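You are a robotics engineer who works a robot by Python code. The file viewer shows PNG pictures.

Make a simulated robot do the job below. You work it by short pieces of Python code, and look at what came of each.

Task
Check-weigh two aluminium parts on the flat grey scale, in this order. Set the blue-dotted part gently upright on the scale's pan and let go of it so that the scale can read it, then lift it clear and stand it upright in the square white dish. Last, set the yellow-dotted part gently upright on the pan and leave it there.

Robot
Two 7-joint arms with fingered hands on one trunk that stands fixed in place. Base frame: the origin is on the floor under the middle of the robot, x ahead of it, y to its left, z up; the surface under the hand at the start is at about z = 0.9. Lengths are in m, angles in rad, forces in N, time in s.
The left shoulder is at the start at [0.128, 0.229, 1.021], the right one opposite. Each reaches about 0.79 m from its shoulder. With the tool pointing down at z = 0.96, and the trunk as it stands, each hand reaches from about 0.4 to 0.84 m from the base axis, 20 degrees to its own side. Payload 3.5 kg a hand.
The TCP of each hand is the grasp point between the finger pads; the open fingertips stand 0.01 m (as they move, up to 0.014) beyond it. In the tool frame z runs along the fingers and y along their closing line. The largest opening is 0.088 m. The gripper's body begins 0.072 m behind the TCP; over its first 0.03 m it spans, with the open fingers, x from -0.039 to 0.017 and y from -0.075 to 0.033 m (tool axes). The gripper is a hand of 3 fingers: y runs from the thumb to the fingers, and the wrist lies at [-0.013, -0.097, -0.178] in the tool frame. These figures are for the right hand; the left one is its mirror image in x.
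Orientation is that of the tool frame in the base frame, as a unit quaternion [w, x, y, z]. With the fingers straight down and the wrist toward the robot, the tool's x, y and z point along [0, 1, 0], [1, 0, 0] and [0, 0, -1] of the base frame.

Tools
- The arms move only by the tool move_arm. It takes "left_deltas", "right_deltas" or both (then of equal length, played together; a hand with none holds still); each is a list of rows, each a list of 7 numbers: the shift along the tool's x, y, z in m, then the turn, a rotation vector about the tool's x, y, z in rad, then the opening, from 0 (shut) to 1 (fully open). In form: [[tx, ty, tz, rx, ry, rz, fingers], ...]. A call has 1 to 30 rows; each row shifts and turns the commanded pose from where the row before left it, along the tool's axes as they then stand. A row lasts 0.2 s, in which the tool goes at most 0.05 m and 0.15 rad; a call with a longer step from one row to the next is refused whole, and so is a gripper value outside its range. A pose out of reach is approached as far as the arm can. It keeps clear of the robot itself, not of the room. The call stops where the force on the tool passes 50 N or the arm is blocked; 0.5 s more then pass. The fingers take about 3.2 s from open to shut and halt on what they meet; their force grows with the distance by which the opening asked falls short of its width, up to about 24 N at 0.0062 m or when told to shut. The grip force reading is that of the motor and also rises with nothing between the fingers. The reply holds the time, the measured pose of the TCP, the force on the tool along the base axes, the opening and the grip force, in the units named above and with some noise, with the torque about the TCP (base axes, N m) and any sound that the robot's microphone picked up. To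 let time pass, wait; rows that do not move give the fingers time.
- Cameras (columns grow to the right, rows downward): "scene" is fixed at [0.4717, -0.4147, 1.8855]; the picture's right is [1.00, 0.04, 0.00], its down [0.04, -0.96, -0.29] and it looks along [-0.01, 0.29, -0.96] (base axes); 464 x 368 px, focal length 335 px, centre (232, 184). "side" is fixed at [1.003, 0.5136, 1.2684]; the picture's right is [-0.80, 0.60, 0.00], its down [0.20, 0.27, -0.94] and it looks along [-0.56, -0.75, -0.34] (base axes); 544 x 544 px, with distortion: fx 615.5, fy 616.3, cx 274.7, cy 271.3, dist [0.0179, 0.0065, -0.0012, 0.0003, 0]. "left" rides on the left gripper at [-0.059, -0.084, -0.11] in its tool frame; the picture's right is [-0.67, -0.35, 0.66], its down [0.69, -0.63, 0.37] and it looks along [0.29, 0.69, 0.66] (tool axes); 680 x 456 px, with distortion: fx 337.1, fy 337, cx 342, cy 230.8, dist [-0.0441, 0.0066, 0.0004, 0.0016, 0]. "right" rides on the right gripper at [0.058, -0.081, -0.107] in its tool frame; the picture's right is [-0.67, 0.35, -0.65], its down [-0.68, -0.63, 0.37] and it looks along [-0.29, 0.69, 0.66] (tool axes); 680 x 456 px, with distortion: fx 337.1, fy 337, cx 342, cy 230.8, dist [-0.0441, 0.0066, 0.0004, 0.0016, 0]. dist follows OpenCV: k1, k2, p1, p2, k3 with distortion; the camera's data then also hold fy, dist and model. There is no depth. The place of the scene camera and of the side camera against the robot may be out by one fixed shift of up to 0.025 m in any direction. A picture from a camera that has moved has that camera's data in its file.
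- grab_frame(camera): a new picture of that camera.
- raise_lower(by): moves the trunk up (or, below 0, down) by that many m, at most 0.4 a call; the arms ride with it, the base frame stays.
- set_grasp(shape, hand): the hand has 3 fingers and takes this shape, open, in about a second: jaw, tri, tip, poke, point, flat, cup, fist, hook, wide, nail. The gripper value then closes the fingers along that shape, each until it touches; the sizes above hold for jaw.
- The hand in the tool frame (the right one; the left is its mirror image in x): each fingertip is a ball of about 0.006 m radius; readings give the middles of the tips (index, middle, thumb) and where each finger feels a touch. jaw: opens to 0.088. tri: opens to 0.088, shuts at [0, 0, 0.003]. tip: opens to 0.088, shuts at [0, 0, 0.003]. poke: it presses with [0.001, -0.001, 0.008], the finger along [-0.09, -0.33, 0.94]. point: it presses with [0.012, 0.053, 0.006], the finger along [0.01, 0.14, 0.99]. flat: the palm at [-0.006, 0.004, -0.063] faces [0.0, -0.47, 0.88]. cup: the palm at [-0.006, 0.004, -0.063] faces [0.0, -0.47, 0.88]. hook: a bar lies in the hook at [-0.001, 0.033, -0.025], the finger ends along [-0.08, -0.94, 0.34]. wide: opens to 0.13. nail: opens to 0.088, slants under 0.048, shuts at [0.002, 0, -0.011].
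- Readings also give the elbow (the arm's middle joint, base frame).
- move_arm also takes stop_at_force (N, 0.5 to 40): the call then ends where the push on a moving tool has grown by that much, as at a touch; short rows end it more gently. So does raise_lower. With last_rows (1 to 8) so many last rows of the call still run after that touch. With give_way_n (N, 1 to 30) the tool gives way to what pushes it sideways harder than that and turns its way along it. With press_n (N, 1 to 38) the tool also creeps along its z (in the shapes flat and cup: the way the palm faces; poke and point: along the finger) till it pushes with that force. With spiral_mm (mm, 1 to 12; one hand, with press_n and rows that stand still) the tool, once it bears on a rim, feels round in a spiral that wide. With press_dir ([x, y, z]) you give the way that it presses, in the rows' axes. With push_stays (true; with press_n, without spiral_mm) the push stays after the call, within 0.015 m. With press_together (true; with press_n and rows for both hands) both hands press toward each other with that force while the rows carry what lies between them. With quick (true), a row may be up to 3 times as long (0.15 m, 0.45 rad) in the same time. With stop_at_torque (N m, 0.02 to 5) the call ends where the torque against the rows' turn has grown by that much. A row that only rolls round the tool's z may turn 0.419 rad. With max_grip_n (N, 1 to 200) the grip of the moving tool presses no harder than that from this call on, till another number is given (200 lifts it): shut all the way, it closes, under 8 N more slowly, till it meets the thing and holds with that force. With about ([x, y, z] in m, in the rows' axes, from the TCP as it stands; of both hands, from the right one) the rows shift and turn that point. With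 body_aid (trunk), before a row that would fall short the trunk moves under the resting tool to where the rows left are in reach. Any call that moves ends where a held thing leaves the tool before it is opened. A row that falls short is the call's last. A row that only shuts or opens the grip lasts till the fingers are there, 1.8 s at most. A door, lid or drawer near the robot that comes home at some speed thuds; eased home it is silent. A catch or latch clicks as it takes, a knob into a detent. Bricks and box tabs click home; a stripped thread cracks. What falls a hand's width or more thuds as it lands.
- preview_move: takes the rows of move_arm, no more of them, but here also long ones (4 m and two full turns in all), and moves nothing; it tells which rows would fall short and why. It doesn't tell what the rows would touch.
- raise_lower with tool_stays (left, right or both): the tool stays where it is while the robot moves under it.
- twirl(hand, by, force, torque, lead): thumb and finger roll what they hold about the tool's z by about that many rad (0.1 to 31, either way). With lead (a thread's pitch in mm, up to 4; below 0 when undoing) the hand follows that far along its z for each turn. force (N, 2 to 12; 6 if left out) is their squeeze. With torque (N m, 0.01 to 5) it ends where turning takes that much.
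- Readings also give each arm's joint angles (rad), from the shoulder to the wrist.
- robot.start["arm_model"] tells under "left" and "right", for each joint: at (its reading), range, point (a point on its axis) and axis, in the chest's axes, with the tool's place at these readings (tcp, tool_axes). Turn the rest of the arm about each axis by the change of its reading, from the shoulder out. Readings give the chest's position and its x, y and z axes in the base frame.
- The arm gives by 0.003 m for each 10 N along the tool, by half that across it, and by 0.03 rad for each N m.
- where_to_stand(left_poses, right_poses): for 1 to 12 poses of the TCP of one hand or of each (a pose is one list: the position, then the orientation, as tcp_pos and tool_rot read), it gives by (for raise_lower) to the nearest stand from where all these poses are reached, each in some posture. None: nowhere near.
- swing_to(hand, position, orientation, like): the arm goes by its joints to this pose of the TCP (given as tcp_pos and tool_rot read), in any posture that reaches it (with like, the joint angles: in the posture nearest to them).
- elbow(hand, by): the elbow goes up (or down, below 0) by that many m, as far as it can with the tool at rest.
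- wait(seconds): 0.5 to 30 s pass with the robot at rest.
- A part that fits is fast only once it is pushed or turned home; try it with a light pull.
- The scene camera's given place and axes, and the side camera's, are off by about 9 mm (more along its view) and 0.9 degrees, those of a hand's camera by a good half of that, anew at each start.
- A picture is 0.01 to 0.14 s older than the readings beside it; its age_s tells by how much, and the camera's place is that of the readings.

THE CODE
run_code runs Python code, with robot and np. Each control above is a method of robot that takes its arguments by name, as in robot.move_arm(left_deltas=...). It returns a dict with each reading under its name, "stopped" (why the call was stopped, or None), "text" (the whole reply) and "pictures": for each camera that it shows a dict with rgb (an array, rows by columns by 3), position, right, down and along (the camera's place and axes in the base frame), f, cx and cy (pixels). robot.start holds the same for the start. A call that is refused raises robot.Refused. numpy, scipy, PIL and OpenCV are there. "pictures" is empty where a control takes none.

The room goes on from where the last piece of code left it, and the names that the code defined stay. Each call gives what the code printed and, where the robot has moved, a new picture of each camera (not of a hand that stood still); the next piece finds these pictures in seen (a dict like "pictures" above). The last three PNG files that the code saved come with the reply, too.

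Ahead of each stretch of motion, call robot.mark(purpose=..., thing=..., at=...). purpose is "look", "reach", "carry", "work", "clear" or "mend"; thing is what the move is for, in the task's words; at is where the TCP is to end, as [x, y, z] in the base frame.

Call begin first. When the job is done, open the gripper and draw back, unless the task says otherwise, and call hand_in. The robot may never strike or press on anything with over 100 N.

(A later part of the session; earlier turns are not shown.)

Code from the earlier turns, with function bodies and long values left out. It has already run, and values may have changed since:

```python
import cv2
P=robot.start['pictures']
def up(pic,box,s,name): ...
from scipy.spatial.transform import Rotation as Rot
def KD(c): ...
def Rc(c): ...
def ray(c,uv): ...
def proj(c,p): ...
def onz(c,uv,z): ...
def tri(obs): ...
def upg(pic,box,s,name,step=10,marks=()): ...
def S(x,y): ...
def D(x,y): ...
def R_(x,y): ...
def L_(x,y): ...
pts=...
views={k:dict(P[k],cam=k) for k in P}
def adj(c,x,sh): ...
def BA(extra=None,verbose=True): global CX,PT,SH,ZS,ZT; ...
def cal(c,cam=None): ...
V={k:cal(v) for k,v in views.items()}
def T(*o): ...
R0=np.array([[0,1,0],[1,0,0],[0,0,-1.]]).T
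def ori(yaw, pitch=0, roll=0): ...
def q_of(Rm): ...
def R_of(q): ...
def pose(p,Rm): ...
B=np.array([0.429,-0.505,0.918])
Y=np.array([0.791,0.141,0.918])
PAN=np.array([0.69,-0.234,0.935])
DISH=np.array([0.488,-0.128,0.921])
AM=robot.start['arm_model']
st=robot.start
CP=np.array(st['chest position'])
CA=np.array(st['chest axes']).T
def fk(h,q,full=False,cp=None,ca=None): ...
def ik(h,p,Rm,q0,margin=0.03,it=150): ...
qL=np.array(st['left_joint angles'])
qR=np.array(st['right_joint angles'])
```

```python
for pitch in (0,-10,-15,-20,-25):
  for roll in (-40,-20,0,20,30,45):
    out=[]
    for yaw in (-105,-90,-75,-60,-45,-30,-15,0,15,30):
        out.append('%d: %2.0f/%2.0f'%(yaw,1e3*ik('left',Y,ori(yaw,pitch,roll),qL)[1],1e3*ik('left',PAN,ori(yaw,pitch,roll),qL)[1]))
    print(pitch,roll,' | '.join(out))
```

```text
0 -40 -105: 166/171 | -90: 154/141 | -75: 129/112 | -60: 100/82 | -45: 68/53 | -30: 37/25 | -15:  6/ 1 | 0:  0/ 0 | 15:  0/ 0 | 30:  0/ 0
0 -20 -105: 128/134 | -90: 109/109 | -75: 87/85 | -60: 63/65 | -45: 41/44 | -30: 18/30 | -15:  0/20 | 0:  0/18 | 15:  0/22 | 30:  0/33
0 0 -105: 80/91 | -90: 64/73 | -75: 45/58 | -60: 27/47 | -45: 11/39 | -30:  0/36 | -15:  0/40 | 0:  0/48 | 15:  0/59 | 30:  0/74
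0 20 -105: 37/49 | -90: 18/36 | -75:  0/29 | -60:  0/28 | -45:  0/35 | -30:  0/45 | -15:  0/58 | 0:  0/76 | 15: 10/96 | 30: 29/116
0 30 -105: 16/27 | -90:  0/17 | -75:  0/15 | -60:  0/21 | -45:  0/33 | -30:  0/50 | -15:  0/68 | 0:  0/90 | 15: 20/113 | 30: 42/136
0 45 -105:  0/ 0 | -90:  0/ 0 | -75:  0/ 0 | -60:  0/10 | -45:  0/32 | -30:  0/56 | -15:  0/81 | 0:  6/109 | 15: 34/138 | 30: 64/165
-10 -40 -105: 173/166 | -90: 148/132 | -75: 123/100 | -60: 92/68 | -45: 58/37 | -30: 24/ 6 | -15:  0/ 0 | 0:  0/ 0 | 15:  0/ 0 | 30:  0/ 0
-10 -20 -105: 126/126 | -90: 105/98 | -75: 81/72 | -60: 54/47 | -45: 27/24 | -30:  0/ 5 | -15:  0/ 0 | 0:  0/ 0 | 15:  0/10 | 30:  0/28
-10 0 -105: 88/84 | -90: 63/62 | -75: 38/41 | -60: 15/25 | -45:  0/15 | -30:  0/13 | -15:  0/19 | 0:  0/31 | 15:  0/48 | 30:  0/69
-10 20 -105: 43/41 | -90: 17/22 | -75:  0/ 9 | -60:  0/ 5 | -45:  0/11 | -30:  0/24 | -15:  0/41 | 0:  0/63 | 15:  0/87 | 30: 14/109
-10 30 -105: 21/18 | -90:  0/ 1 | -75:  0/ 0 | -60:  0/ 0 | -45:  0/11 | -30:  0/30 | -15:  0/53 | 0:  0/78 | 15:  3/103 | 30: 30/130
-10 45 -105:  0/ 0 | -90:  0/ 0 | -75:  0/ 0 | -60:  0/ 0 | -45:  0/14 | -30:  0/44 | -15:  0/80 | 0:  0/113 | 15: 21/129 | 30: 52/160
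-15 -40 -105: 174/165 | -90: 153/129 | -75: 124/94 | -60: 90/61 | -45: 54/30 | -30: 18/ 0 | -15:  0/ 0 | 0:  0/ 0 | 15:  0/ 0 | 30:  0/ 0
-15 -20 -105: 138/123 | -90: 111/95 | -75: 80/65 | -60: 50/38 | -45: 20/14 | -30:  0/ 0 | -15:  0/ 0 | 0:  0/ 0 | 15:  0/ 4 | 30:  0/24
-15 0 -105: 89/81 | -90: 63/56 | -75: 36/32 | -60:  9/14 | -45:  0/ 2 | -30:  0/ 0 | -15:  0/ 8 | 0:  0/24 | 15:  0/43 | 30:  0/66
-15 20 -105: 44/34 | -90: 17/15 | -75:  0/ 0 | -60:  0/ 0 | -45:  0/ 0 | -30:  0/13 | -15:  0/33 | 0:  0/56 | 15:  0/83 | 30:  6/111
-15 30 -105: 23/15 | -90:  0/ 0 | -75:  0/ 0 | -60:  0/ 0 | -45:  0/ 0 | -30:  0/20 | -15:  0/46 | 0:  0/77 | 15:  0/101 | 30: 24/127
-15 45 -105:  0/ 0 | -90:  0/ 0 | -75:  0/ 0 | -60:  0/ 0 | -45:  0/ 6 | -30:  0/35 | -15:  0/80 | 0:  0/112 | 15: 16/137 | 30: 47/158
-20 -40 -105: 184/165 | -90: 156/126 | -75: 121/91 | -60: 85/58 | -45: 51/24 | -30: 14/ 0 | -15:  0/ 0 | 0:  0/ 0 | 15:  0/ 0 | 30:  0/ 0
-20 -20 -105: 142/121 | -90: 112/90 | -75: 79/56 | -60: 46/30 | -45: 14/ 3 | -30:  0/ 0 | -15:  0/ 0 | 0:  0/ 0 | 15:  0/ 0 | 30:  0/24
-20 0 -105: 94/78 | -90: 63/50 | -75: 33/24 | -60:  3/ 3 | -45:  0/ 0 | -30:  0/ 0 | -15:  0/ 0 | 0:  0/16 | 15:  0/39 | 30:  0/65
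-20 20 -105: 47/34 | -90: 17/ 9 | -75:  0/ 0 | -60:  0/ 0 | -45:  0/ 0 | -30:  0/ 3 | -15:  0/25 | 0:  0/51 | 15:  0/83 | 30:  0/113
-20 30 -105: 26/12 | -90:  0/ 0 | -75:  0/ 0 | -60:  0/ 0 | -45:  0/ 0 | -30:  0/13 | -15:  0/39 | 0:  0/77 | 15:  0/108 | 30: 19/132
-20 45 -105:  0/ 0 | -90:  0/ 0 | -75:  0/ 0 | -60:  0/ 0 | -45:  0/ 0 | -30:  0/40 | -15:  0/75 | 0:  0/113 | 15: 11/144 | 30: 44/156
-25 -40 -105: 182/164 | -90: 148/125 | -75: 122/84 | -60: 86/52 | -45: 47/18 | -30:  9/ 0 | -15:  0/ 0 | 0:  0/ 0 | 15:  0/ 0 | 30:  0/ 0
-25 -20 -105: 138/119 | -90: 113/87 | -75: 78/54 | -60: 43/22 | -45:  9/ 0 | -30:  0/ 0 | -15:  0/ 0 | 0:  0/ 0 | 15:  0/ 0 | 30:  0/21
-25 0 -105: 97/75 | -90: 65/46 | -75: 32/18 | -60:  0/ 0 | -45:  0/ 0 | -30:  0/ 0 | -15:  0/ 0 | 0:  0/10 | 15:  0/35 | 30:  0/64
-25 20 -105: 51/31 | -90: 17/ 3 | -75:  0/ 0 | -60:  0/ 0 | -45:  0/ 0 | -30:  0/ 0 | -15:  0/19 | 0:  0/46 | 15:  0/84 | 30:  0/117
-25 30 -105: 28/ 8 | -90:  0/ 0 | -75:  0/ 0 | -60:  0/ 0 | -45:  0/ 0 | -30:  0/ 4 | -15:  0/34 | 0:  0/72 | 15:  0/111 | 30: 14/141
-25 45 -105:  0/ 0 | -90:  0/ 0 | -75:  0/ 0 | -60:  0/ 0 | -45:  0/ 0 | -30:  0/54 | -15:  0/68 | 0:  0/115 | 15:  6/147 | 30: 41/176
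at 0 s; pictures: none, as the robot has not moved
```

```python
for pitch,roll in ((0,-30),(0,-35),(0,-40),(0,-45),(0,-50),(-5,-35),(-5,-40),(-8,-35),(-10,-30),(-10,-35),(-15,-20),(-15,-30)):
    out=[]
    for yaw in (-20,-10,0,10,20):
        o=ori(yaw,pitch,roll)
        a=robot.where_to_stand(left_poses=[pose(Y,o),pose(Y+[0,0,.08],o)])['by']
        b=robot.where_to_stand(left_poses=[pose(PAN,o),pose(PAN+[0,0,.05],o)])['by']
        out.append('%d: %s/%s'%(yaw,a,b))
    print(pitch,roll,' | '.join(out))
```

```text
0 -30 -20: None/None | -10: None/None | 0: None/None | 10: None/None | 20: 0.0/None
0 -35 -20: None/None | -10: None/None | 0: None/None | 10: 0.0/None | 20: 0.0/None
0 -40 -20: None/None | -10: None/None | 0: None/None | 10: 0.0/None | 20: 0.0/None
0 -45 -20: None/None | -10: None/None | 0: None/None | 10: 0.0/None | 20: 0.0/None
0 -50 -20: None/None | -10: None/None | 0: None/None | 10: 0.0/0.0 | 20: 0.0/0.0
-5 -35 -20: None/None | -10: None/None | 0: None/None | 10: 0.0/None | 20: 0.0/None
-5 -40 -20: None/None | -10: None/None | 0: None/None | 10: 0.0/None | 20: 0.0/None
-8 -35 -20: None/None | -10: None/None | 0: 0.0/None | 10: 0.0/None | 20: 0.0/None
-10 -30 -20: None/None | -10: None/None | 0: 0.0/None | 10: 0.0/None | 20: 0.0/None
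-10 -35 -20: None/None | -10: None/None | 0: 0.0/None | 10: 0.0/None | 20: 0.0/None
-15 -20 -20: None/None | -10: 0.0/None | 0: 0.0/None | 10: 0.0/None | 20: 0.0/None
-15 -30 -20: None/None | -10: 0.0/None | 0: 0.0/None | 10: 0.0/None | 20: 0.0/None
at 0 s; pictures: scene, side
```

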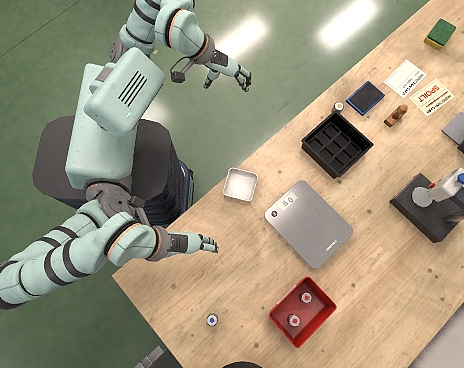

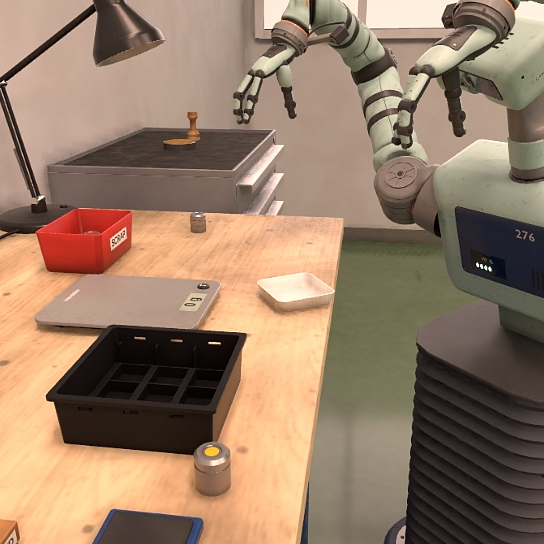

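```python
def rows_from(p0,R0_,poses):
    rows=[];p=np.array(p0,float);Rm=R0_
    for (p1,R1,g) in poses:
        rows.append([float(a) for a in list(Rm.T@(np.array(p1)-p))+list(Rot.from_matrix(Rm.T@R1).as_rotvec())+[g]]); p=np.array(p1,float);Rm=R1
    return rows
pL0=np.array(st['left_tcp_pos']);RL0=R_of(st['left_tool_rot'])
pR0=np.array(st['right_tcp_pos']);RR0=R_of(st['right_tool_rot'])
U=np.array([0,0,1.])
def prevL(y1,y2,pitch,roll,pan=None):
    pan=PAN if pan is None else pan
    o1=ori(y1,pitch,roll);o2=ori(y2,pitch,roll)
    return robot.preview_move(left_deltas=rows_from(pL0,RL0,[(Y+.08*U,o1,.7),(Y,o1,.7),(Y+.08*U,o1,.7),(pan+.06*U,o2,.7),(pan,o2,.7)]))
for a in [(0,0,0,-40),(0,5,0,-45),(5,5,0,-50),(-10,-10,-10,-35),(-15,-15,-15,-30),(-30,-30,-20,-10),(-35,-35,-25,0),(-35,-35,-35,0)]:
    r=prevL(*a); print(a,r['text'])
print(r.keys())
```

```text
(0, 0, 0, -40) every row is in reach
left fingertips at the last pose, as now bent (base frame): [[0.738, -0.238, 0.938], [0.739, -0.227, 0.928], [0.639, -0.233, 0.936]]
(0, 5, 0, -45) every row is in reach
left fingertips at the last pose, as now bent (base frame): [[0.739, -0.233, 0.939], [0.739, -0.224, 0.928], [0.64, -0.238, 0.936]]
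(5, 5, 0, -50) every row is in reach
left fingertips at the last pose, as now bent (base frame): [[0.739, -0.233, 0.939], [0.739, -0.225, 0.928], [0.64, -0.238, 0.936]]
(-10, -10, -10, -35) every row is in reach
left fingertips at the last pose, as now bent (base frame): [[0.736, -0.246, 0.946], [0.74, -0.236, 0.938], [0.641, -0.225, 0.927]]
(-15, -15, -15, -30) every row is in reach
left fingertips at the last pose, as now bent (base frame): [[0.734, -0.25, 0.95], [0.739, -0.239, 0.942], [0.643, -0.221, 0.923]]
(-30, -30, -20, -10) every row is in reach
left fingertips at the last pose, as now bent (base frame): [[0.727, -0.26, 0.952], [0.736, -0.249, 0.949], [0.649, -0.209, 0.918]]
(-35, -35, -25, 0) every row is in reach
left fingertips at the last pose, as now bent (base frame): [[0.724, -0.263, 0.955], [0.733, -0.252, 0.955], [0.653, -0.207, 0.914]]
(-35, -35, -35, 0) every row is in reach
left fingertips at the last pose, as now bent (base frame): [[0.72, -0.26, 0.963], [0.73, -0.25, 0.963], [0.656, -0.209, 0.907]]
dict_keys(['stopped', 'text', 'every row is in reach', 'left fingertips at the last pose, as now bent (base frame)', 'pictures'])
at 0 s; pictures: scene, side
```

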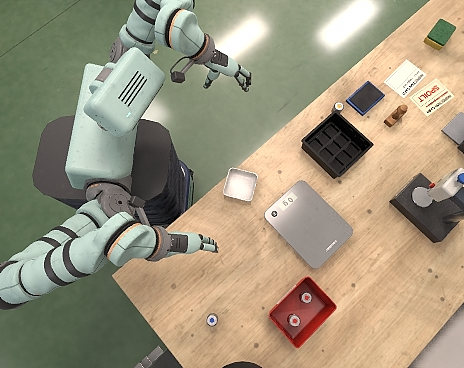

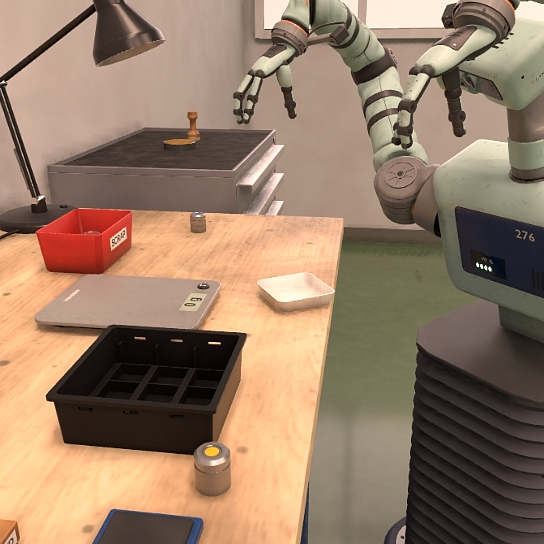

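```python
for a in [(-30,-35,0,0),(-10,-10,0,-20),(-5,-5,0,-30),(-30,-35,-10,0),(-20,-15,-8,-20),(-10,-5,-5,-30)]:
    r=prevL(*a); print(a,r['text'])
for yb,yp,yd in [(-30,0,15),(-20,0,20),(0,0,0),(-10,10,30)]:
    ps=[(B+.08*U,ori(yb),.7),(B,ori(yb),.7),(B+.08*U,ori(yb),.7),(PAN+.06*U,ori(yp),.7),(PAN,ori(yp),.7),(PAN+.05*U,ori(yp),.7),(DISH+.06*U,ori(yd),.7),(DISH,ori(yd),.7),(DISH+.1*U,ori(yd),.7),([.40,-.38,1.08],ori(0),.7)]
    print(robot.preview_move(right_deltas=rows_from(pR0,RR0,ps))['text'])
    q=qR
    for p,o,g in ps:
        q,e=ik('right',np.array(p),o,q); print('  ',q,round(e,4),fk('right',q,True)[2][3])
print(T(S(573,833),D(305,195),R_(1090,553)),T(S(420,985),D(396,123)),T(S(691,957),D(108,186)))
```

```text
(-30, -35, 0, 0) left hand would fall short: row 1, 2, 3, 4, 5 (row 1: the arm is stretched; short by 0.014 m and 0.017 rad; no clear posture reaches the last pose from here; with body_aid the robot looks for a place from which the rows are in reach)
left fingertips at the last pose, as now bent (base frame): [[0.727, -0.265, 0.934], [0.735, -0.254, 0.933], [0.648, -0.204, 0.935]]
(-10, -10, 0, -20) left hand would fall short: row 4, 5 (row 4: the arm would meet the robot's body; short by 0.109 m and 0.0 rad; no clear posture reaches the last pose from here; it does with the tool turned by [-0.419, -0.279, 0.122] rad about the base axes; with body_aid the robot looks for a place from which the rows are in reach)
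left fingertips at the last pose, as now bent (base frame): [[0.737, -0.246, 0.936], [0.74, -0.234, 0.931], [0.64, -0.224, 0.935]]
(-5, -5, 0, -30) left hand would fall short: row 4, 5 (row 4: the arm would meet the robot's body; short by 0.049 m and 0.0 rad; no clear posture reaches the last pose from here; it does with the tool turned by [-0.035, -0.454, 0.262] rad about the base axes; with body_aid the robot looks for a place from which the rows are in reach)
left fingertips at the last pose, as now bent (base frame): [[0.738, -0.242, 0.937], [0.74, -0.231, 0.929], [0.64, -0.229, 0.935]]
(-30, -35, -10, 0) left hand would fall short: row 4, 5 (row 4: the arm would meet the robot's body; short by 0.077 m and 0.017 rad; no clear posture reaches the last pose from here; it does with the tool turned by [-0.297, -0.436, 0.0] rad about the base axes; with body_aid the robot looks for a place from which the rows are in reach)
left fingertips at the last pose, as now bent (base frame): [[0.726, -0.265, 0.943], [0.735, -0.254, 0.942], [0.649, -0.205, 0.927]]
(-20, -15, -8, -20) left hand would fall short: row 4, 5 (row 4: the arm would meet the robot's body; short by 0.046 m and 0.017 rad; no clear posture reaches the last pose from here; it does with the tool turned by [-0.157, -0.471, 0.175] rad about the base axes; with body_aid the robot looks for a place from which the rows are in reach)
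left fingertips at the last pose, as now bent (base frame): [[0.735, -0.25, 0.943], [0.74, -0.238, 0.938], [0.642, -0.22, 0.928]]
(-10, -5, -5, -30) left hand would fall short: row 4, 5 (row 4: the arm would meet the robot's body; short by 0.022 m and 0.0 rad; another posture of the arm reaches the last pose; with body_aid the robot looks for a place from which the rows are in reach)
left fingertips at the last pose, as now bent (base frame): [[0.738, -0.242, 0.941], [0.74, -0.231, 0.934], [0.64, -0.229, 0.931]]
every row is in reach
right fingertips at the last pose, as now bent (base frame): [[0.447, -0.374, 1.079], [0.448, -0.388, 1.078], [0.348, -0.379, 1.08]]
   [ 1.2108  2.474  -0.8427  2.0229  2.146  -1.1542  1.039 ] 0.0001 [ 0.0514 -0.4629  1.1768]
   [ 1.1834  2.4377 -1.0334  2.1595  1.8342 -0.909   1.154 ] 0.0 [ 0.0612 -0.4714  1.1699]
   [ 1.2065  2.4758 -0.8409  2.0226  2.1474 -1.1509  1.037 ] 0.0 [ 0.0515 -0.4624  1.1774]
   [ 1.6684  0.9536 -0.5511  1.3817  1.6773 -2.0531  1.2647] 0.0 [ 0.3981 -0.3818  1.0107]
   [ 1.5197  0.9555 -0.5446  1.4767  1.5713 -1.9376  1.25  ] 0.0001 [ 0.3894 -0.3942  0.9738]
   [ 1.642   0.9545 -0.5478  1.4007  1.6608 -2.0357  1.2637] 0.0001 [ 0.3969 -0.3842  1.0041]
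   [ 1.69    1.1463 -0.6366  2.2188  2.1118 -2.1585  1.8629] 0.0 [ 0.368 -0.423  1.035]
   [ 1.5015  1.1118 -0.6319  2.3095  1.9192 -2.1071  1.8514] 0.0001 [ 0.365  -0.4289  0.9891]
   [ 1.8122  1.1556 -0.6494  2.1376  2.226  -2.205   1.8632] 0.0 [ 0.3678 -0.4167  1.0628]
   [ 1.5762  2.3104 -0.6156  2.0815  2.54   -1.6214  0.9394] 0.0001 [ 0.0631 -0.4938  1.1363]
every row is in reach
right fingertips at the last pose, as now bent (base frame): [[0.447, -0.374, 1.079], [0.448, -0.388, 1.078], [0.348, -0.379, 1.08]]
   [ 1.3537  2.4386 -0.9438  1.9954  2.2045 -1.1591  0.8048] 0.0001 [ 0.0469 -0.4754  1.1581]
   [ 1.3347  2.4213 -1.1571  2.1291  1.9222 -0.8818  0.8576] 0.0 [ 0.0521 -0.4806  1.1527]
   [ 1.3546  2.4382 -0.9441  1.9953  2.2042 -1.1599  0.8053] 0.0 [ 0.047  -0.4755  1.1579]
   [ 1.6911  0.9833 -0.6095  1.3834  1.6959 -2.0068  1.2596] 0.0001 [ 0.3951 -0.3864  1.0183]
   [ 1.5447  0.9884 -0.6049  1.4783  1.5898 -1.8901  1.2497] 0.0001 [ 0.387  -0.399   0.9828]
   [ 1.6652  0.9848 -0.6067  1.4022  1.6794 -1.9888  1.2591] 0.0001 [ 0.394  -0.3888  1.012 ]
   [ 1.6723  1.1692 -0.6245  2.212   2.0891 -2.0667  1.7156] 0.0 [ 0.363  -0.429   1.0339]
   [ 1.4854  1.1387 -0.6206  2.3025  1.896  -2.0057  1.7018] 0.0001 [ 0.3592 -0.4356  0.9898]
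   [ 1.7948  1.1762 -0.6376  2.1309  2.2037 -2.1182  1.7183] 0.0 [ 0.3636 -0.4224  1.061 ]
   [ 1.5633  2.3169 -0.6089  2.0805  2.542  -1.6118  0.9312] 0.0 [ 0.0619 -0.4926  1.1379]
every row is in reach
right fingertips at the last pose, as now bent (base frame): [[0.447, -0.374, 1.079], [0.448, -0.388, 1.078], [0.348, -0.379, 1.08]]
   [ 1.5627  2.3795 -1.1036  1.9009  2.3993 -1.2171  0.3371] 0.0 [ 0.0495 -0.4927  1.1306]
   [ 1.5623  2.3876 -1.3429  2.0287  2.2053 -0.9132  0.2585] 0.0 [ 0.0473 -0.4947  1.1249]
   [ 1.5697  2.3781 -1.1074  1.9011  2.3969 -1.2207  0.3401] 0.0 [ 0.0496 -0.4931  1.1298]
   [ 1.7873  1.0732 -0.8223  1.3884  1.7571 -1.8485  1.236 ] 0.0 [ 0.3847 -0.3983  1.0457]
   [ 1.6514  1.0876 -0.8263  1.4842  1.6484 -1.7272  1.2424] 0.0001 [ 0.3789 -0.4113  1.0147]
   [ 1.7634  1.077  -0.8217  1.4078  1.7401 -1.8289  1.2381] 0.0001 [ 0.3838 -0.4009  1.0403]
   [ 1.9816  1.2245 -0.9938  2.2297  2.1091 -2.0846  2.1444] 0.0 [ 0.3557 -0.4188  1.0957]
   [ 1.8261  1.2055 -1.0204  2.3212  1.9169 -2.025   2.18  ] 0.0001 [ 0.3623 -0.4241  1.0605]
   [ 2.083   1.2251 -0.9886  2.1477  2.224  -2.1369  2.1204] 0.0 [ 0.3509 -0.4133  1.117 ]
   [ 1.8697  2.203  -0.8049  2.0972  2.5168 -1.7989  1.0811] 0.0001 [ 0.087  -0.5114  1.11  ]
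every row is in reach
right fingertips at the last pose, as now bent (base frame): [[0.447, -0.374, 1.079], [0.448, -0.388, 1.078], [0.348, -0.379, 1.08]]
   [ 1.473   2.4085 -1.0328  1.9543  2.291  -1.1791  0.5682] 0.0001 [ 0.0464 -0.4851  1.1424]
   [ 1.4629  2.4059 -1.2615  2.0847  2.0512 -0.8822  0.5531] 0.0 [ 0.0474 -0.4883  1.1373]
   [ 1.4782  2.407  -1.0353  1.9542  2.2895 -1.1824  0.5703] 0.0 [ 0.0465 -0.4855  1.1418]
   [ 1.7295  1.0557 -0.7134  1.3605  1.7851 -1.8261  1.0166] 0.0002 [ 0.3858 -0.3994  1.0328]
   [ 1.5862  1.0663 -0.7099  1.4561  1.6802 -1.7013  1.0083] 0.0001 [ 0.3785 -0.4123  1.    ]
   [ 1.7046  1.0586 -0.7117  1.3791  1.7688 -1.8058  1.0158] 0.0001 [ 0.3847 -0.4019  1.0272]
   [ 1.6886  1.2512 -0.6765  2.1911  2.064  -1.8299  1.4034] 0.0 [ 0.3476 -0.4437  1.045 ]
   [ 1.5114  1.2349 -0.6802  2.2812  1.8695 -1.7436  1.3934] 0.0001 [ 0.3438 -0.4516  1.0076]
   [ 1.8075  1.2497 -0.6867  2.1105  2.1801 -1.8967  1.4077] 0.0 [ 0.3492 -0.4362  1.0686]
   [ 1.641   2.2795 -0.6515  2.0849  2.5319 -1.6683  0.9778] 0.0 [ 0.0693 -0.4991  1.1292]
(array([ 0.6722, -0.3841,  0.9675]), [array([-0.2, -0.5]), array([-1.5, -1.1]), array([-1.2,  1.1])]) (array([ 0.5742, -0.4831,  0.967 ]), [array([-0., -0.]), array([-0.,  0.])]) (array([ 0.7472, -0.4583,  0.966 ]), [array([0.1, 0. ]), array([0.1, 0. ])])
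at 0 s; pictures: scene, side
```

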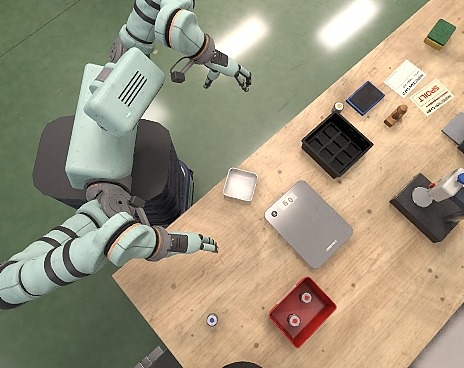

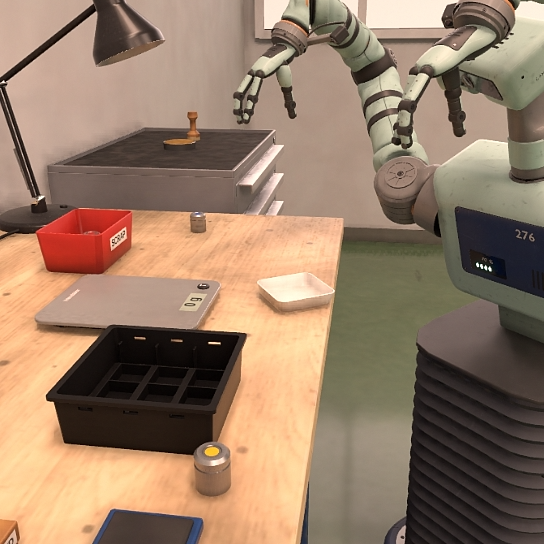

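```python
from scipy.spatial.transform import Slerp
from scipy.interpolate import BSpline
CMD={'left':[pL0.copy(),RL0.copy(),1.0],'right':[pR0.copy(),RR0.copy(),1.0]}
def curve(ctrl):
    ctrl=np.array(ctrl,float);k=min(2,len(ctrl)-1);n=len(ctrl)
    t=np.r_[np.zeros(k),np.linspace(0,1,n-k+1),np.ones(k)]
    c=BSpline(t,ctrl,k)(np.linspace(0,1,800)); s=np.r_[0,np.cumsum(np.linalg.norm(np.diff(c,axis=0),axis=1))]
    return lambda u: np.array([np.interp(u*s[-1],s,c[:,i]) for i in range(3)])
def plan(h,ctrl,R1=None,g=None,n=10,rspan=(0,1),gspan=(0,1),start=None):
    p0,Ra,g0=CMD[h] if start is None else start
    R1=Ra if R1 is None else R1; g=g0 if g is None else g
    f=curve([p0]+list(ctrl)); sl=Slerp([0,1],Rot.from_matrix([Ra,R1])); out=[]
    for i in range(1,n+1):
        t=i/n;u=.5-.5*np.cos(np.pi*t)
        a=np.clip((u-rspan[0])/(rspan[1]-rspan[0]),0,1); b=np.clip((t-gspan[0])/(gspan[1]-gspan[0]),0,1)
        out.append((f(u),sl(a).as_matrix(),float(g0+(g-g0)*b)))
    return out
def show(r,h):
    print('stopped',r['stopped'])
    print('\n'.join(l for l in r['text'].split('\n') if not l.startswith('left' if h=='right' else 'right')))
def go(h,ps,**kw):
    global last
    r=robot.move_arm(**{h+'_deltas':rows_from(CMD[h][0],CMD[h][1],ps)},**kw); last=r
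    if r['stopped']: CMD[h]=[np.array(r[h+'_tcp_pos']),R_of(r[h+'_tool_rot']),ps[-1][2]]
    else: CMD[h]=[np.array(ps[-1][0]),ps[-1][1],ps[-1][2]]
    show(r,h); return r
def prev(h,ps): print(robot.preview_move(**{h+'_deltas':rows_from(CMD[h][0],CMD[h][1],ps)})['text'])
H=np.array([B[0],B[1],0.975])
robot.mark(purpose='reach',thing='blue-dotted part',at=B.tolist())
r=go('right',plan('right',[H+.07*U,H],ori(-20),0.72,n=10))
```

```text
stopped None
clock: 3.3
right_tcp_pos: [0.4276, -0.5025, 0.9755]
right_tool_rot: [-0.001, 0.819, 0.574, -0.001]
right_contact_force: [0.4, 0.2, 0.6]
right_wrist_torque: [0.02, -0.03, 0.0]
right_gripper_width: 0.0631
right_grasp_force: 0.0
right_shape: jaw
right_fingertips: [[0.0052, 0.0381, 0.0036], [-0.0087, 0.0387, 0.0026], [-0.0005, -0.0395, 0.0014]]
right_joint angles: [1.55, 2.409, -1.098, 2.065, 2.103, -1.213, 0.885]
right_elbow: [0.0411, -0.4898, 1.1354]
right joints allow a turn about the tool's z of: [1.745, -1.222]
trunk travel left (down, up): [-0.093, 0.362]
chest position: [0.0749, -0.0002, 1.0001]
chest axes: [[0.9405, 0.0004, -0.3398], [0.0, 1.0, 0.0012], [0.3398, -0.0011, 0.9405]]
at 3 s; pictures: scene, right, side
```

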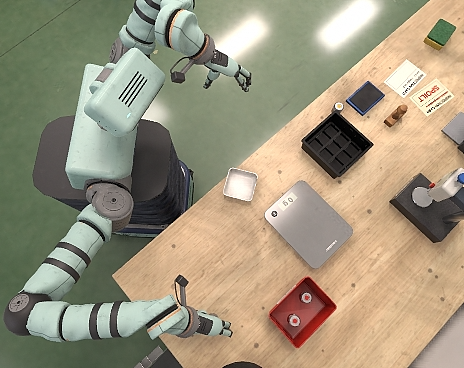

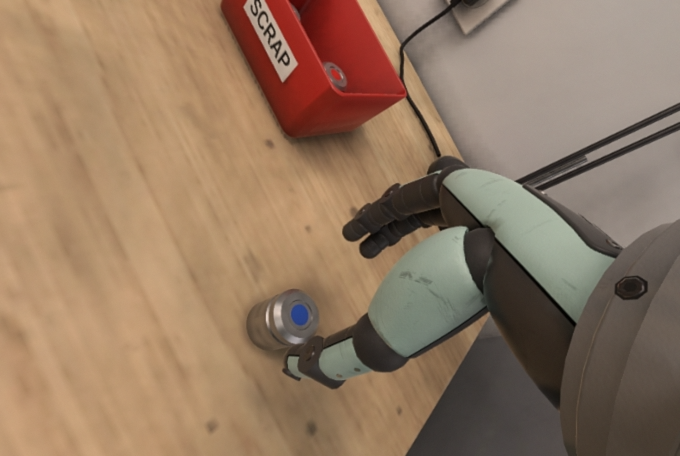

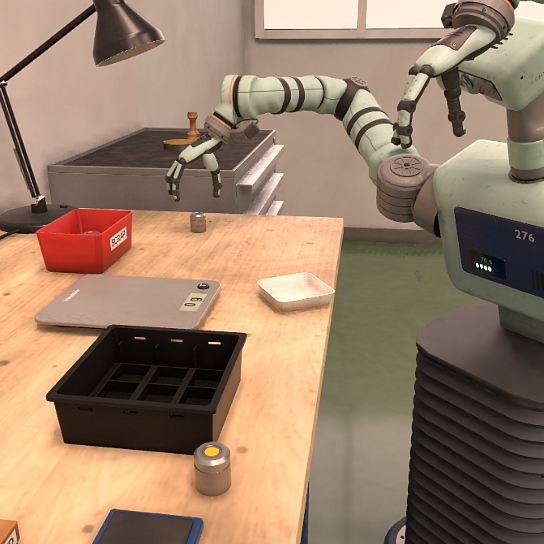

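```python
def blob(pic,uv,col,w=25):
    a=np.asarray(pic['rgb']).astype(float);x0,y0=max(0,int(uv[0]-w)),max(0,int(uv[1]-w));a=a[y0:y0+2*w,x0:x0+2*w]
    s=a[...,2]-a[...,0] if col=='blue' else (a[...,0]+a[...,1])/2-a[...,2]
    m=s>(0.5 if col=='blue' else 0.7)*s.max(); ys,xs=np.nonzero(m); return (xs.mean()+x0,ys.mean()+y0),m.sum()
views['r1']=dict(seen['right'],cam='right')
uv,n=blob(seen['right'],(299,314),'blue');print(uv,n)
c=cal(views['r1']);print(proj(c,PT['blue']),onz(c,uv,ZT+.036))
pts['blue'].append(('r1',uv)); pts['k5'].append(('r1',(269.3,143.5)))
pts['k11']=[S(113,1070),('right',(291,442.5)),('r1',(211.5,426))]
pts['k13']=[S(369,1109),('r1',(311,428))]
for n in ('k11','k13'): print(T(*[o for o in pts[n] if o[0]!='r1']) if n=='k11' else onz(V['scene'],pts[n][0][1],ZT), onz(c,pts[n][-1][1],ZT))
print(onz(V['scene'],S(113,1070)[1],ZT),onz(V['right'],(291,442.5),ZT),proj(c,PT['k5']))
def tips(r,h): return np.array(r[h+'_tcp_pos'])+np.array(r[h+'_fingertips'])@R_of(r[h+'_tool_rot']).T
upg(seen['right'],(230,180,430,400),5,'a.png',20,marks=proj(c,tips(r,'right')))
upg(seen['side'],(150,140,250,240),9,'b.png',10,marks=proj(V['side'],tips(r,'right')))
```

```text
(np.float64(299.26022304832713), np.float64(314.3828996282528)) 269
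[297.6866 310.2385] [ 0.427  -0.5085  0.9337]
(array([ 0.38  , -0.5554,  0.8054]), [array([ 4.4, -2.9]), array([ 1.3, 12.6])]) [ 0.3701 -0.4912  0.8977]
[ 0.5492 -0.567   0.8977] [ 0.3767 -0.5525  0.8977]
[ 0.377  -0.5512  0.8977] [ 0.3704 -0.4888  0.8977] [267.1815 139.3601]
at 3 s; pictures: a.png, b.png
```

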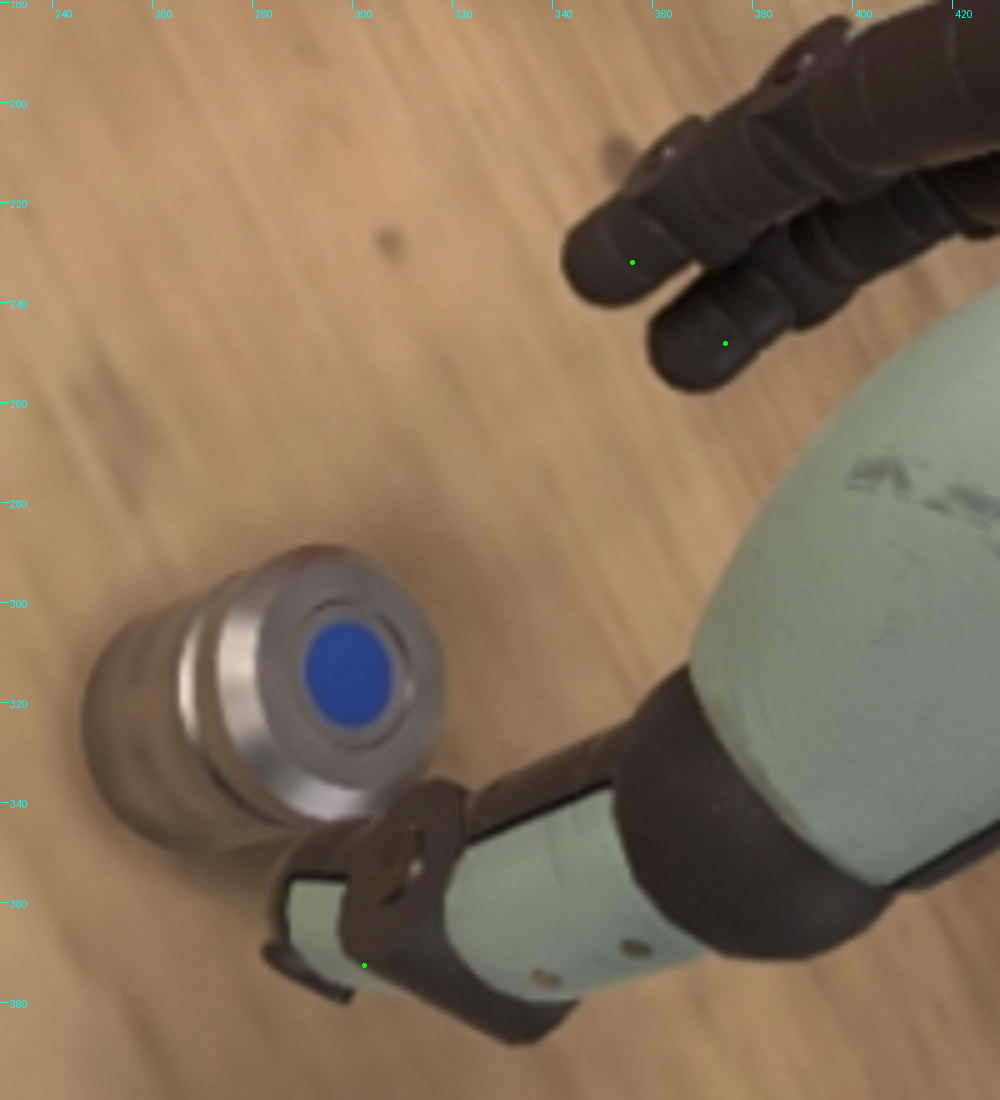

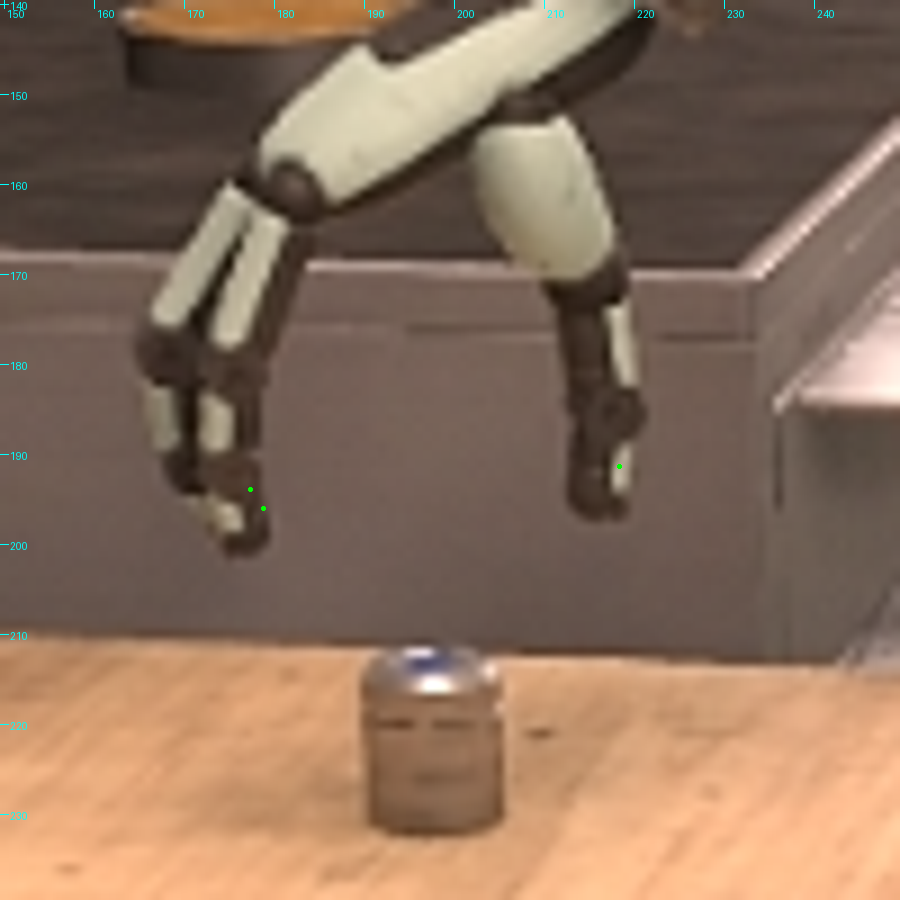

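```python
pts['k11']=[('right',(291,442.5)),('r1',(211.5,426))]
pts['k13']=[S(113,1070),('r1',(311,428))]
pts['k14']=[S(312,1033),('r1',(307.5,228))]
t1=tips(r,'right'); tR=tips(st,'right'); tL=tips(st,'left')
known=[('r1',t1[0],(351.5,231),1.5),('r1',t1[1],(368.7,247.7),1.5),('side',t1[0],(176.3,198),1),('side',t1[2],(215.6,193.5),1),
('right',tR[0],R_(1080,656)[1],1.5),('right',tR[1],R_(1127,706)[1],1.5),('left',tL[0],L_(154,656)[1],1.5),('left',tL[1],L_(106,710)[1],1.5)]
def extra(x,V,PT):
    o=[]
    for v,p,uv,s in known: o+=list((proj(V[v],p)-uv)/s)
    return o
BA(extra,verbose=False);V={k:cal(v) for k,v in views.items()}
print(CX,SH,ZT,ZS,PT['blue'],PT['yellow'],PT['t2'])
print([np.round(proj(V[v],p)-uv,1) for v,p,uv,s in known])
for n in ['blue','k5','k11','k13','k14']: print(n,[np.round(proj(V[v],PT[n])-uv,1) for v,uv in pts[n]])
def circ(p,rad,z,n=24): return np.array([[p[0]+rad*np.cos(a),p[1]+rad*np.sin(a),z] for a in np.linspace(0,2*np.pi,n,endpoint=False)])
b=PT['blue']
upg(seen['right'],(230,270,340,380),9,'a.png',20,marks=proj(V['r1'],np.r_[circ(b,.015,ZT),circ(b,.015,b[2]-.003)]))
```

```text
[[ 0.0004  0.001  -0.0076 -0.0056 -0.0001 -0.0073]
 [ 0.0017  0.0052  0.0003 -0.0112  0.0029  0.0016]
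 [ 0.0012 -0.0008 -0.0144 -0.0079 -0.0063 -0.0007]
 [-0.0034  0.0007 -0.0033  0.0034  0.0023 -0.005 ]] [ 0.0003  0.0016 -0.0076] 0.9011469142468155 0.9189165811882056 [ 0.4242 -0.5079  0.9369] [0.7891 0.1438 0.9351] [0.7689 0.1175 0.9536]
[array([0.4, 1.2]), array([1.1, 0.1]), array([0.5, 0.3]), array([0.6, 0.1]), array([0.3, 0.2]), array([-0.4, -2.3]), array([-0.5,  1.2]), array([ 0.1, -0.6])]
blue [array([-0.2,  0. ]), array([0.3, 0.2]), array([-0.1,  0.1]), array([ 0.1, -0.2])]
k5 [array([0. , 0.1]), array([-0.1,  0.3]), array([-0.4, -0.2]), array([-0.2, -0.1])]
k11 [array([ 0.1, -0.2]), array([-0. ,  0.1])]
k13 [array([0.1, 0. ]), array([-0.,  0.])]
k14 [array([0.1, 0.2]), array([-0.1,  0. ])]
at 3 s; pictures: a.png
```

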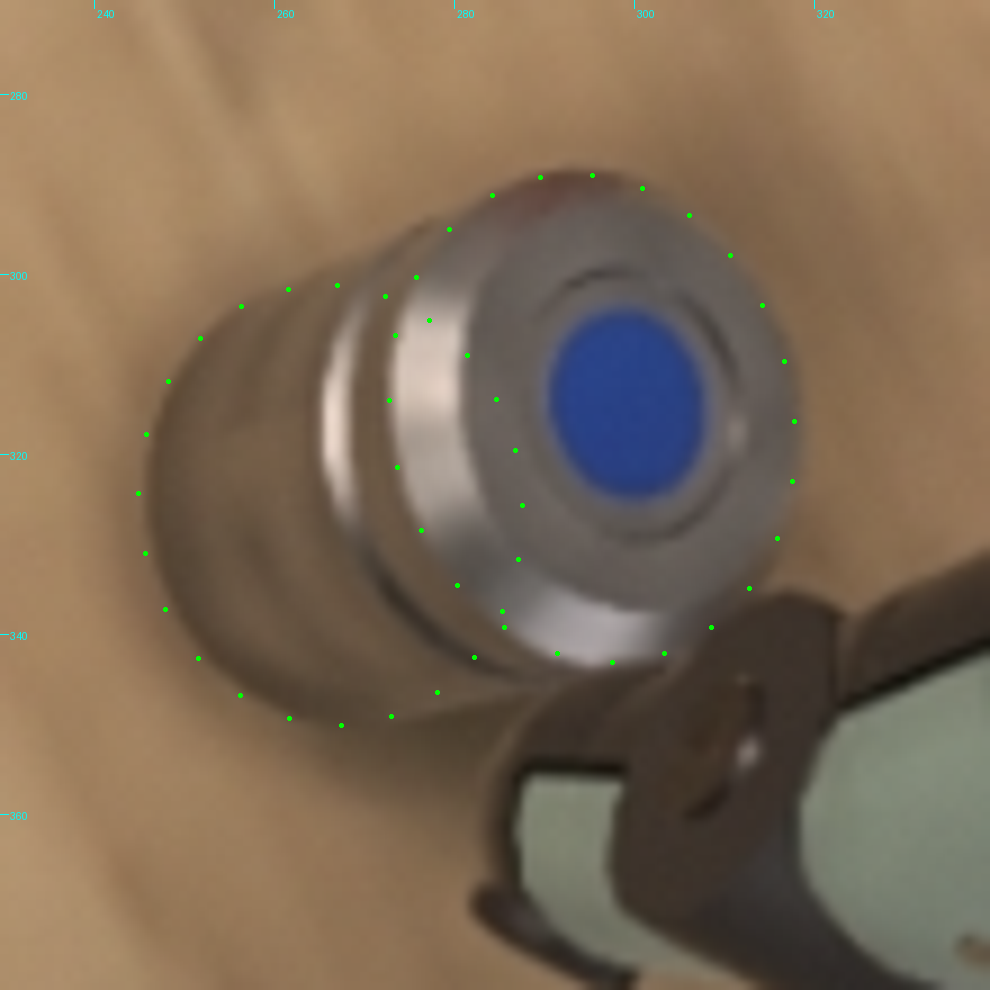

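```python
MOUNT={}
for h,p0,Ra in (('right',pR0,RR0),('left',pL0,RL0)):
    MOUNT[h]=(Ra.T@(P[h]['position']-p0),Ra.T@Rc(P[h]))
def tcp_from(pic,h):
    Rt=Rc(pic)@MOUNT[h][1].T; return pic['position']-Rt@MOUNT[h][0],Rt
print(MOUNT['right'][0],tcp_from(seen['right'],'right'))
g=robot.grab_frame(camera='right'); print(g.keys(),g['text']); print(tcp_from(g['pictures']['right'],'right'))
```

```text
[ 0.0578 -0.0825 -0.1074] (array([ 0.4282, -0.502 ,  0.9753]), array([[ 0.3395,  0.9406, -0.0019],
       [ 0.9405, -0.3395, -0.0018],
       [-0.0024, -0.0011, -1.    ]]))
dict_keys(['stopped', 'text', 'taken', 'pictures']) taken
(array([ 0.4282, -0.502 ,  0.9753]), array([[ 0.3395,  0.9406, -0.0019],
       [ 0.9405, -0.3395, -0.0018],
       [-0.0024, -0.0011, -1.    ]]))
at 3 s; pictures: none, as the robot has not moved
```

```python
def sync(h,r=None):
    r=last if r is None else r
    CMD[h][0]=np.array(r[h+'_tcp_pos'])
CMD['right'][0]=np.array([0.428,-0.5022,0.9754])
o=ori(-20); G=np.array([0.4248,-0.5078,ZT+0.0225])+o@np.array([0.0015,0.0003,0])
robot.mark(purpose='reach',thing='blue-dotted part',at=G.tolist())
ps=plan('right',[G+.03*U,G],o,0.55,n=6)
r=go('right',ps+[(G,o,0.0)],max_grip_n=10)
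```

```text
stopped None
clock: 6.6
right_tcp_pos: [0.4245, -0.5079, 0.9222]
right_tool_rot: [-0.001, 0.819, 0.574, -0.001]
right_contact_force: [0.0, -0.2, -0.2]
right_wrist_torque: [-0.01, -0.02, 0.02]
right_gripper_width: 0.025
right_grasp_force: 10.2
right_shape: jaw
right_fingertips: [[0.0051, 0.0173, 0.0028], [-0.0087, 0.018, 0.0024], [0.0005, -0.0201, 0.0019]]
right_touch: [[0.0043, 0.0141, 0.0029], [-0.007, 0.0146, 0.003], [-0.0018, -0.0159, 0.0022]]
right_joint angles: [1.524, 2.423, -1.251, 2.138, 1.934, -1.009, 0.871]
right_elbow: [0.04, -0.4879, 1.1329]
right joints allow a turn about the tool's z of: [1.396, -1.222]
trunk travel left (down, up): [-0.093, 0.362]
chest position: [0.0751, -0.0003, 1.0001]
chest axes: [[0.9405, 0.0004, -0.3399], [0.0, 1.0, 0.0013], [0.3399, -0.0012, 0.9405]]
at 7 s; pictures: scene, right, side
```

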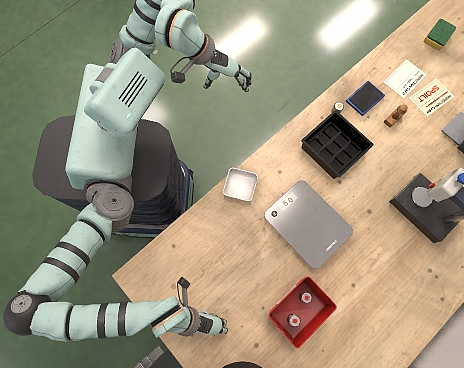

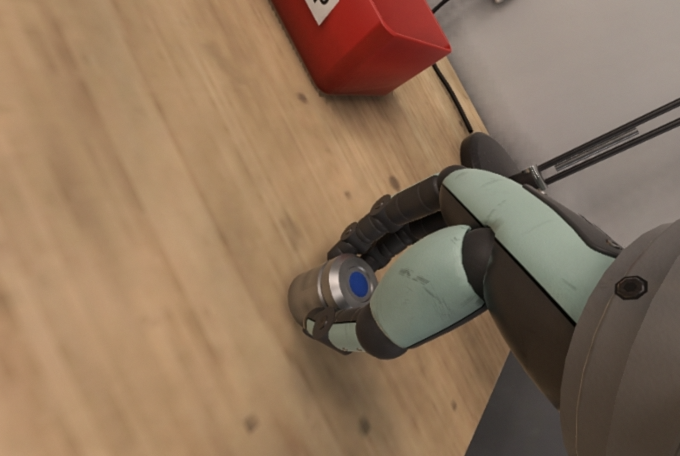

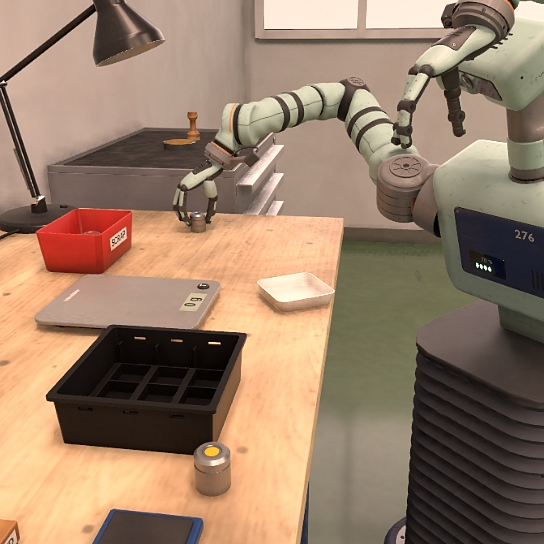

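```python
views['r2']=dict(seen['right'],cam='right'); uv0,_=blob(seen['right'],(358,284),'blue'); print(uv0, tri([(cal(views['r2']),uv0),(V['r1'],pts['blue'][-1][1])]))
zg=last['right_tcp_pos'][2]
pc=np.mean([onz(V['scene'],S(*c)[1],ZS) for c in [(547,440),(766,655),(607,812),(394,588)]],axis=0); print(pc)
sync('right')
PB=np.array([pc[0]+.005,pc[1]-.005,zg+ZS-ZT])
p0=CMD['right'][0]
robot.mark(purpose='carry',thing='blue-dotted part',at=PB.tolist())
ps=plan('right',[[p0[0],p0[1],1.01],[PB[0],PB[1],1.02],PB+.008*U],ori(0),0.0,n=17,rspan=(.1,.9))
r=go('right',ps+[ps[-1]]*2)
print(blob(r['pictures']['right'],uv0,'blue') if 'right' in r['pictures'] else None)
```

```text
(np.float64(358.18562874251495), np.float64(283.75748502994014)) (array([ 0.4224, -0.5066,  0.9399]), [array([-0.9, -1.7]), array([0.6, 1.4])])
[ 0.687  -0.2329  0.9189]
stopped None
clock: 10.5
right_tcp_pos: [0.6935, -0.2375, 0.9486]
right_tool_rot: [-0.001, 0.707, 0.707, 0.001]
right_contact_force: [-1.6, 0.3, -0.4]
right_mean force: [0.03, 0.24, -0.65]
right_wrist_torque: [-0.03, -0.01, 0.02]
right_gripper_width: 0.0239
right_grasp_force: 9.6
right_shape: jaw
right_fingertips: [[0.0051, 0.0173, 0.0028], [-0.0087, 0.018, 0.0024], [0.0005, -0.0201, 0.0019]]
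right_touch: [[0.004, 0.0139, 0.0029], [-0.0079, 0.0133, 0.0034], [-0.001, -0.016, 0.0022]]
right_joint angles: [1.696, 1.103, -0.84, 1.475, 1.689, -1.747, 1.243]
right_elbow: [0.3768, -0.4125, 1.0289]
right joints allow a turn about the tool's z of: [1.745, -1.396]
trunk travel left (down, up): [-0.093, 0.362]
chest position: [0.0765, -0.0014, 1.0009]
chest axes: [[0.9401, 0.0002, -0.3409], [-0.0001, 1.0, 0.0006], [0.3409, -0.0005, 0.9401]]
None
at 11 s; pictures: scene, right, side
```

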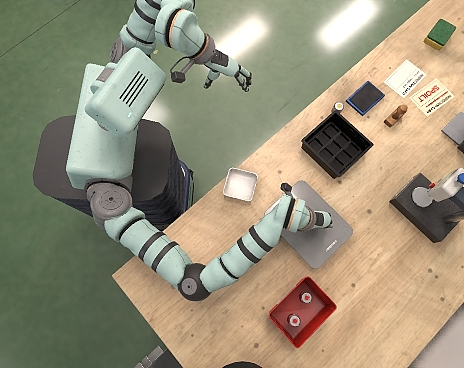

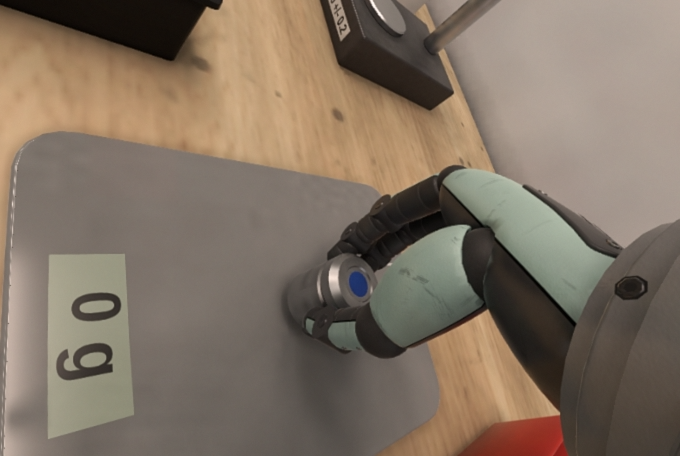

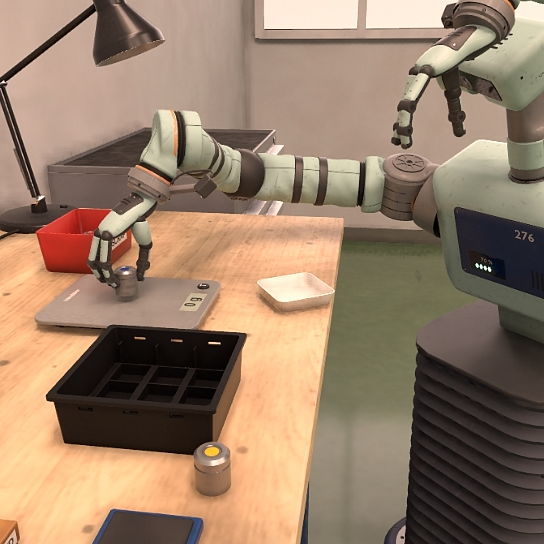

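```python
def down(h,steps,**kw):
    p,o,g=CMD[h]; ps=[(p-U*s*1e-3,o,g) for s in np.cumsum(steps)]
    return go(h,ps,**kw)
r=down('right',[2,2,1.5,1]+[0.7]*8,stop_at_force=1.5)
```

```text
stopped stopped in row 11 (right hand): the force on the tool changed by as much as was asked; the commanded pose now lies on the row's line, as far along as the tool got
clock: 13.3
right_tcp_pos: [0.6926, -0.2367, 0.9403]
right_tool_rot: [-0.001, 0.707, 0.707, 0.001]
right_contact_force: [0.3, 0.9, 0.6]
right_wrist_torque: [-0.05, -0.02, -0.01]
right_gripper_width: 0.0229
right_grasp_force: 9.8
right_shape: jaw
right_fingertips: [[0.0058, 0.0162, 0.0039], [-0.0095, 0.0176, 0.0032], [-0.002, -0.0206, 0.0031]]
right_touch: [[0.004, 0.0131, 0.0044], [-0.0082, 0.0133, 0.0028], [-0.0003, -0.0162, 0.0019]]
right_joint angles: [1.679, 1.105, -0.84, 1.485, 1.674, -1.73, 1.244]
right_elbow: [0.3777, -0.4156, 1.0228]
right joints allow a turn about the tool's z of: [1.745, -1.571]
trunk travel left (down, up): [-0.093, 0.362]
chest position: [0.0763, -0.0013, 1.0009]
chest axes: [[0.9402, 0.0002, -0.3407], [0.0, 1.0, 0.0005], [0.3407, -0.0005, 0.9402]]
stopped in row 11 (right hand): the force on the tool changed by as much as was asked; the commanded pose now lies on the row's line, as far along as the tool got
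at 13 s; pictures: scene, right, side
```

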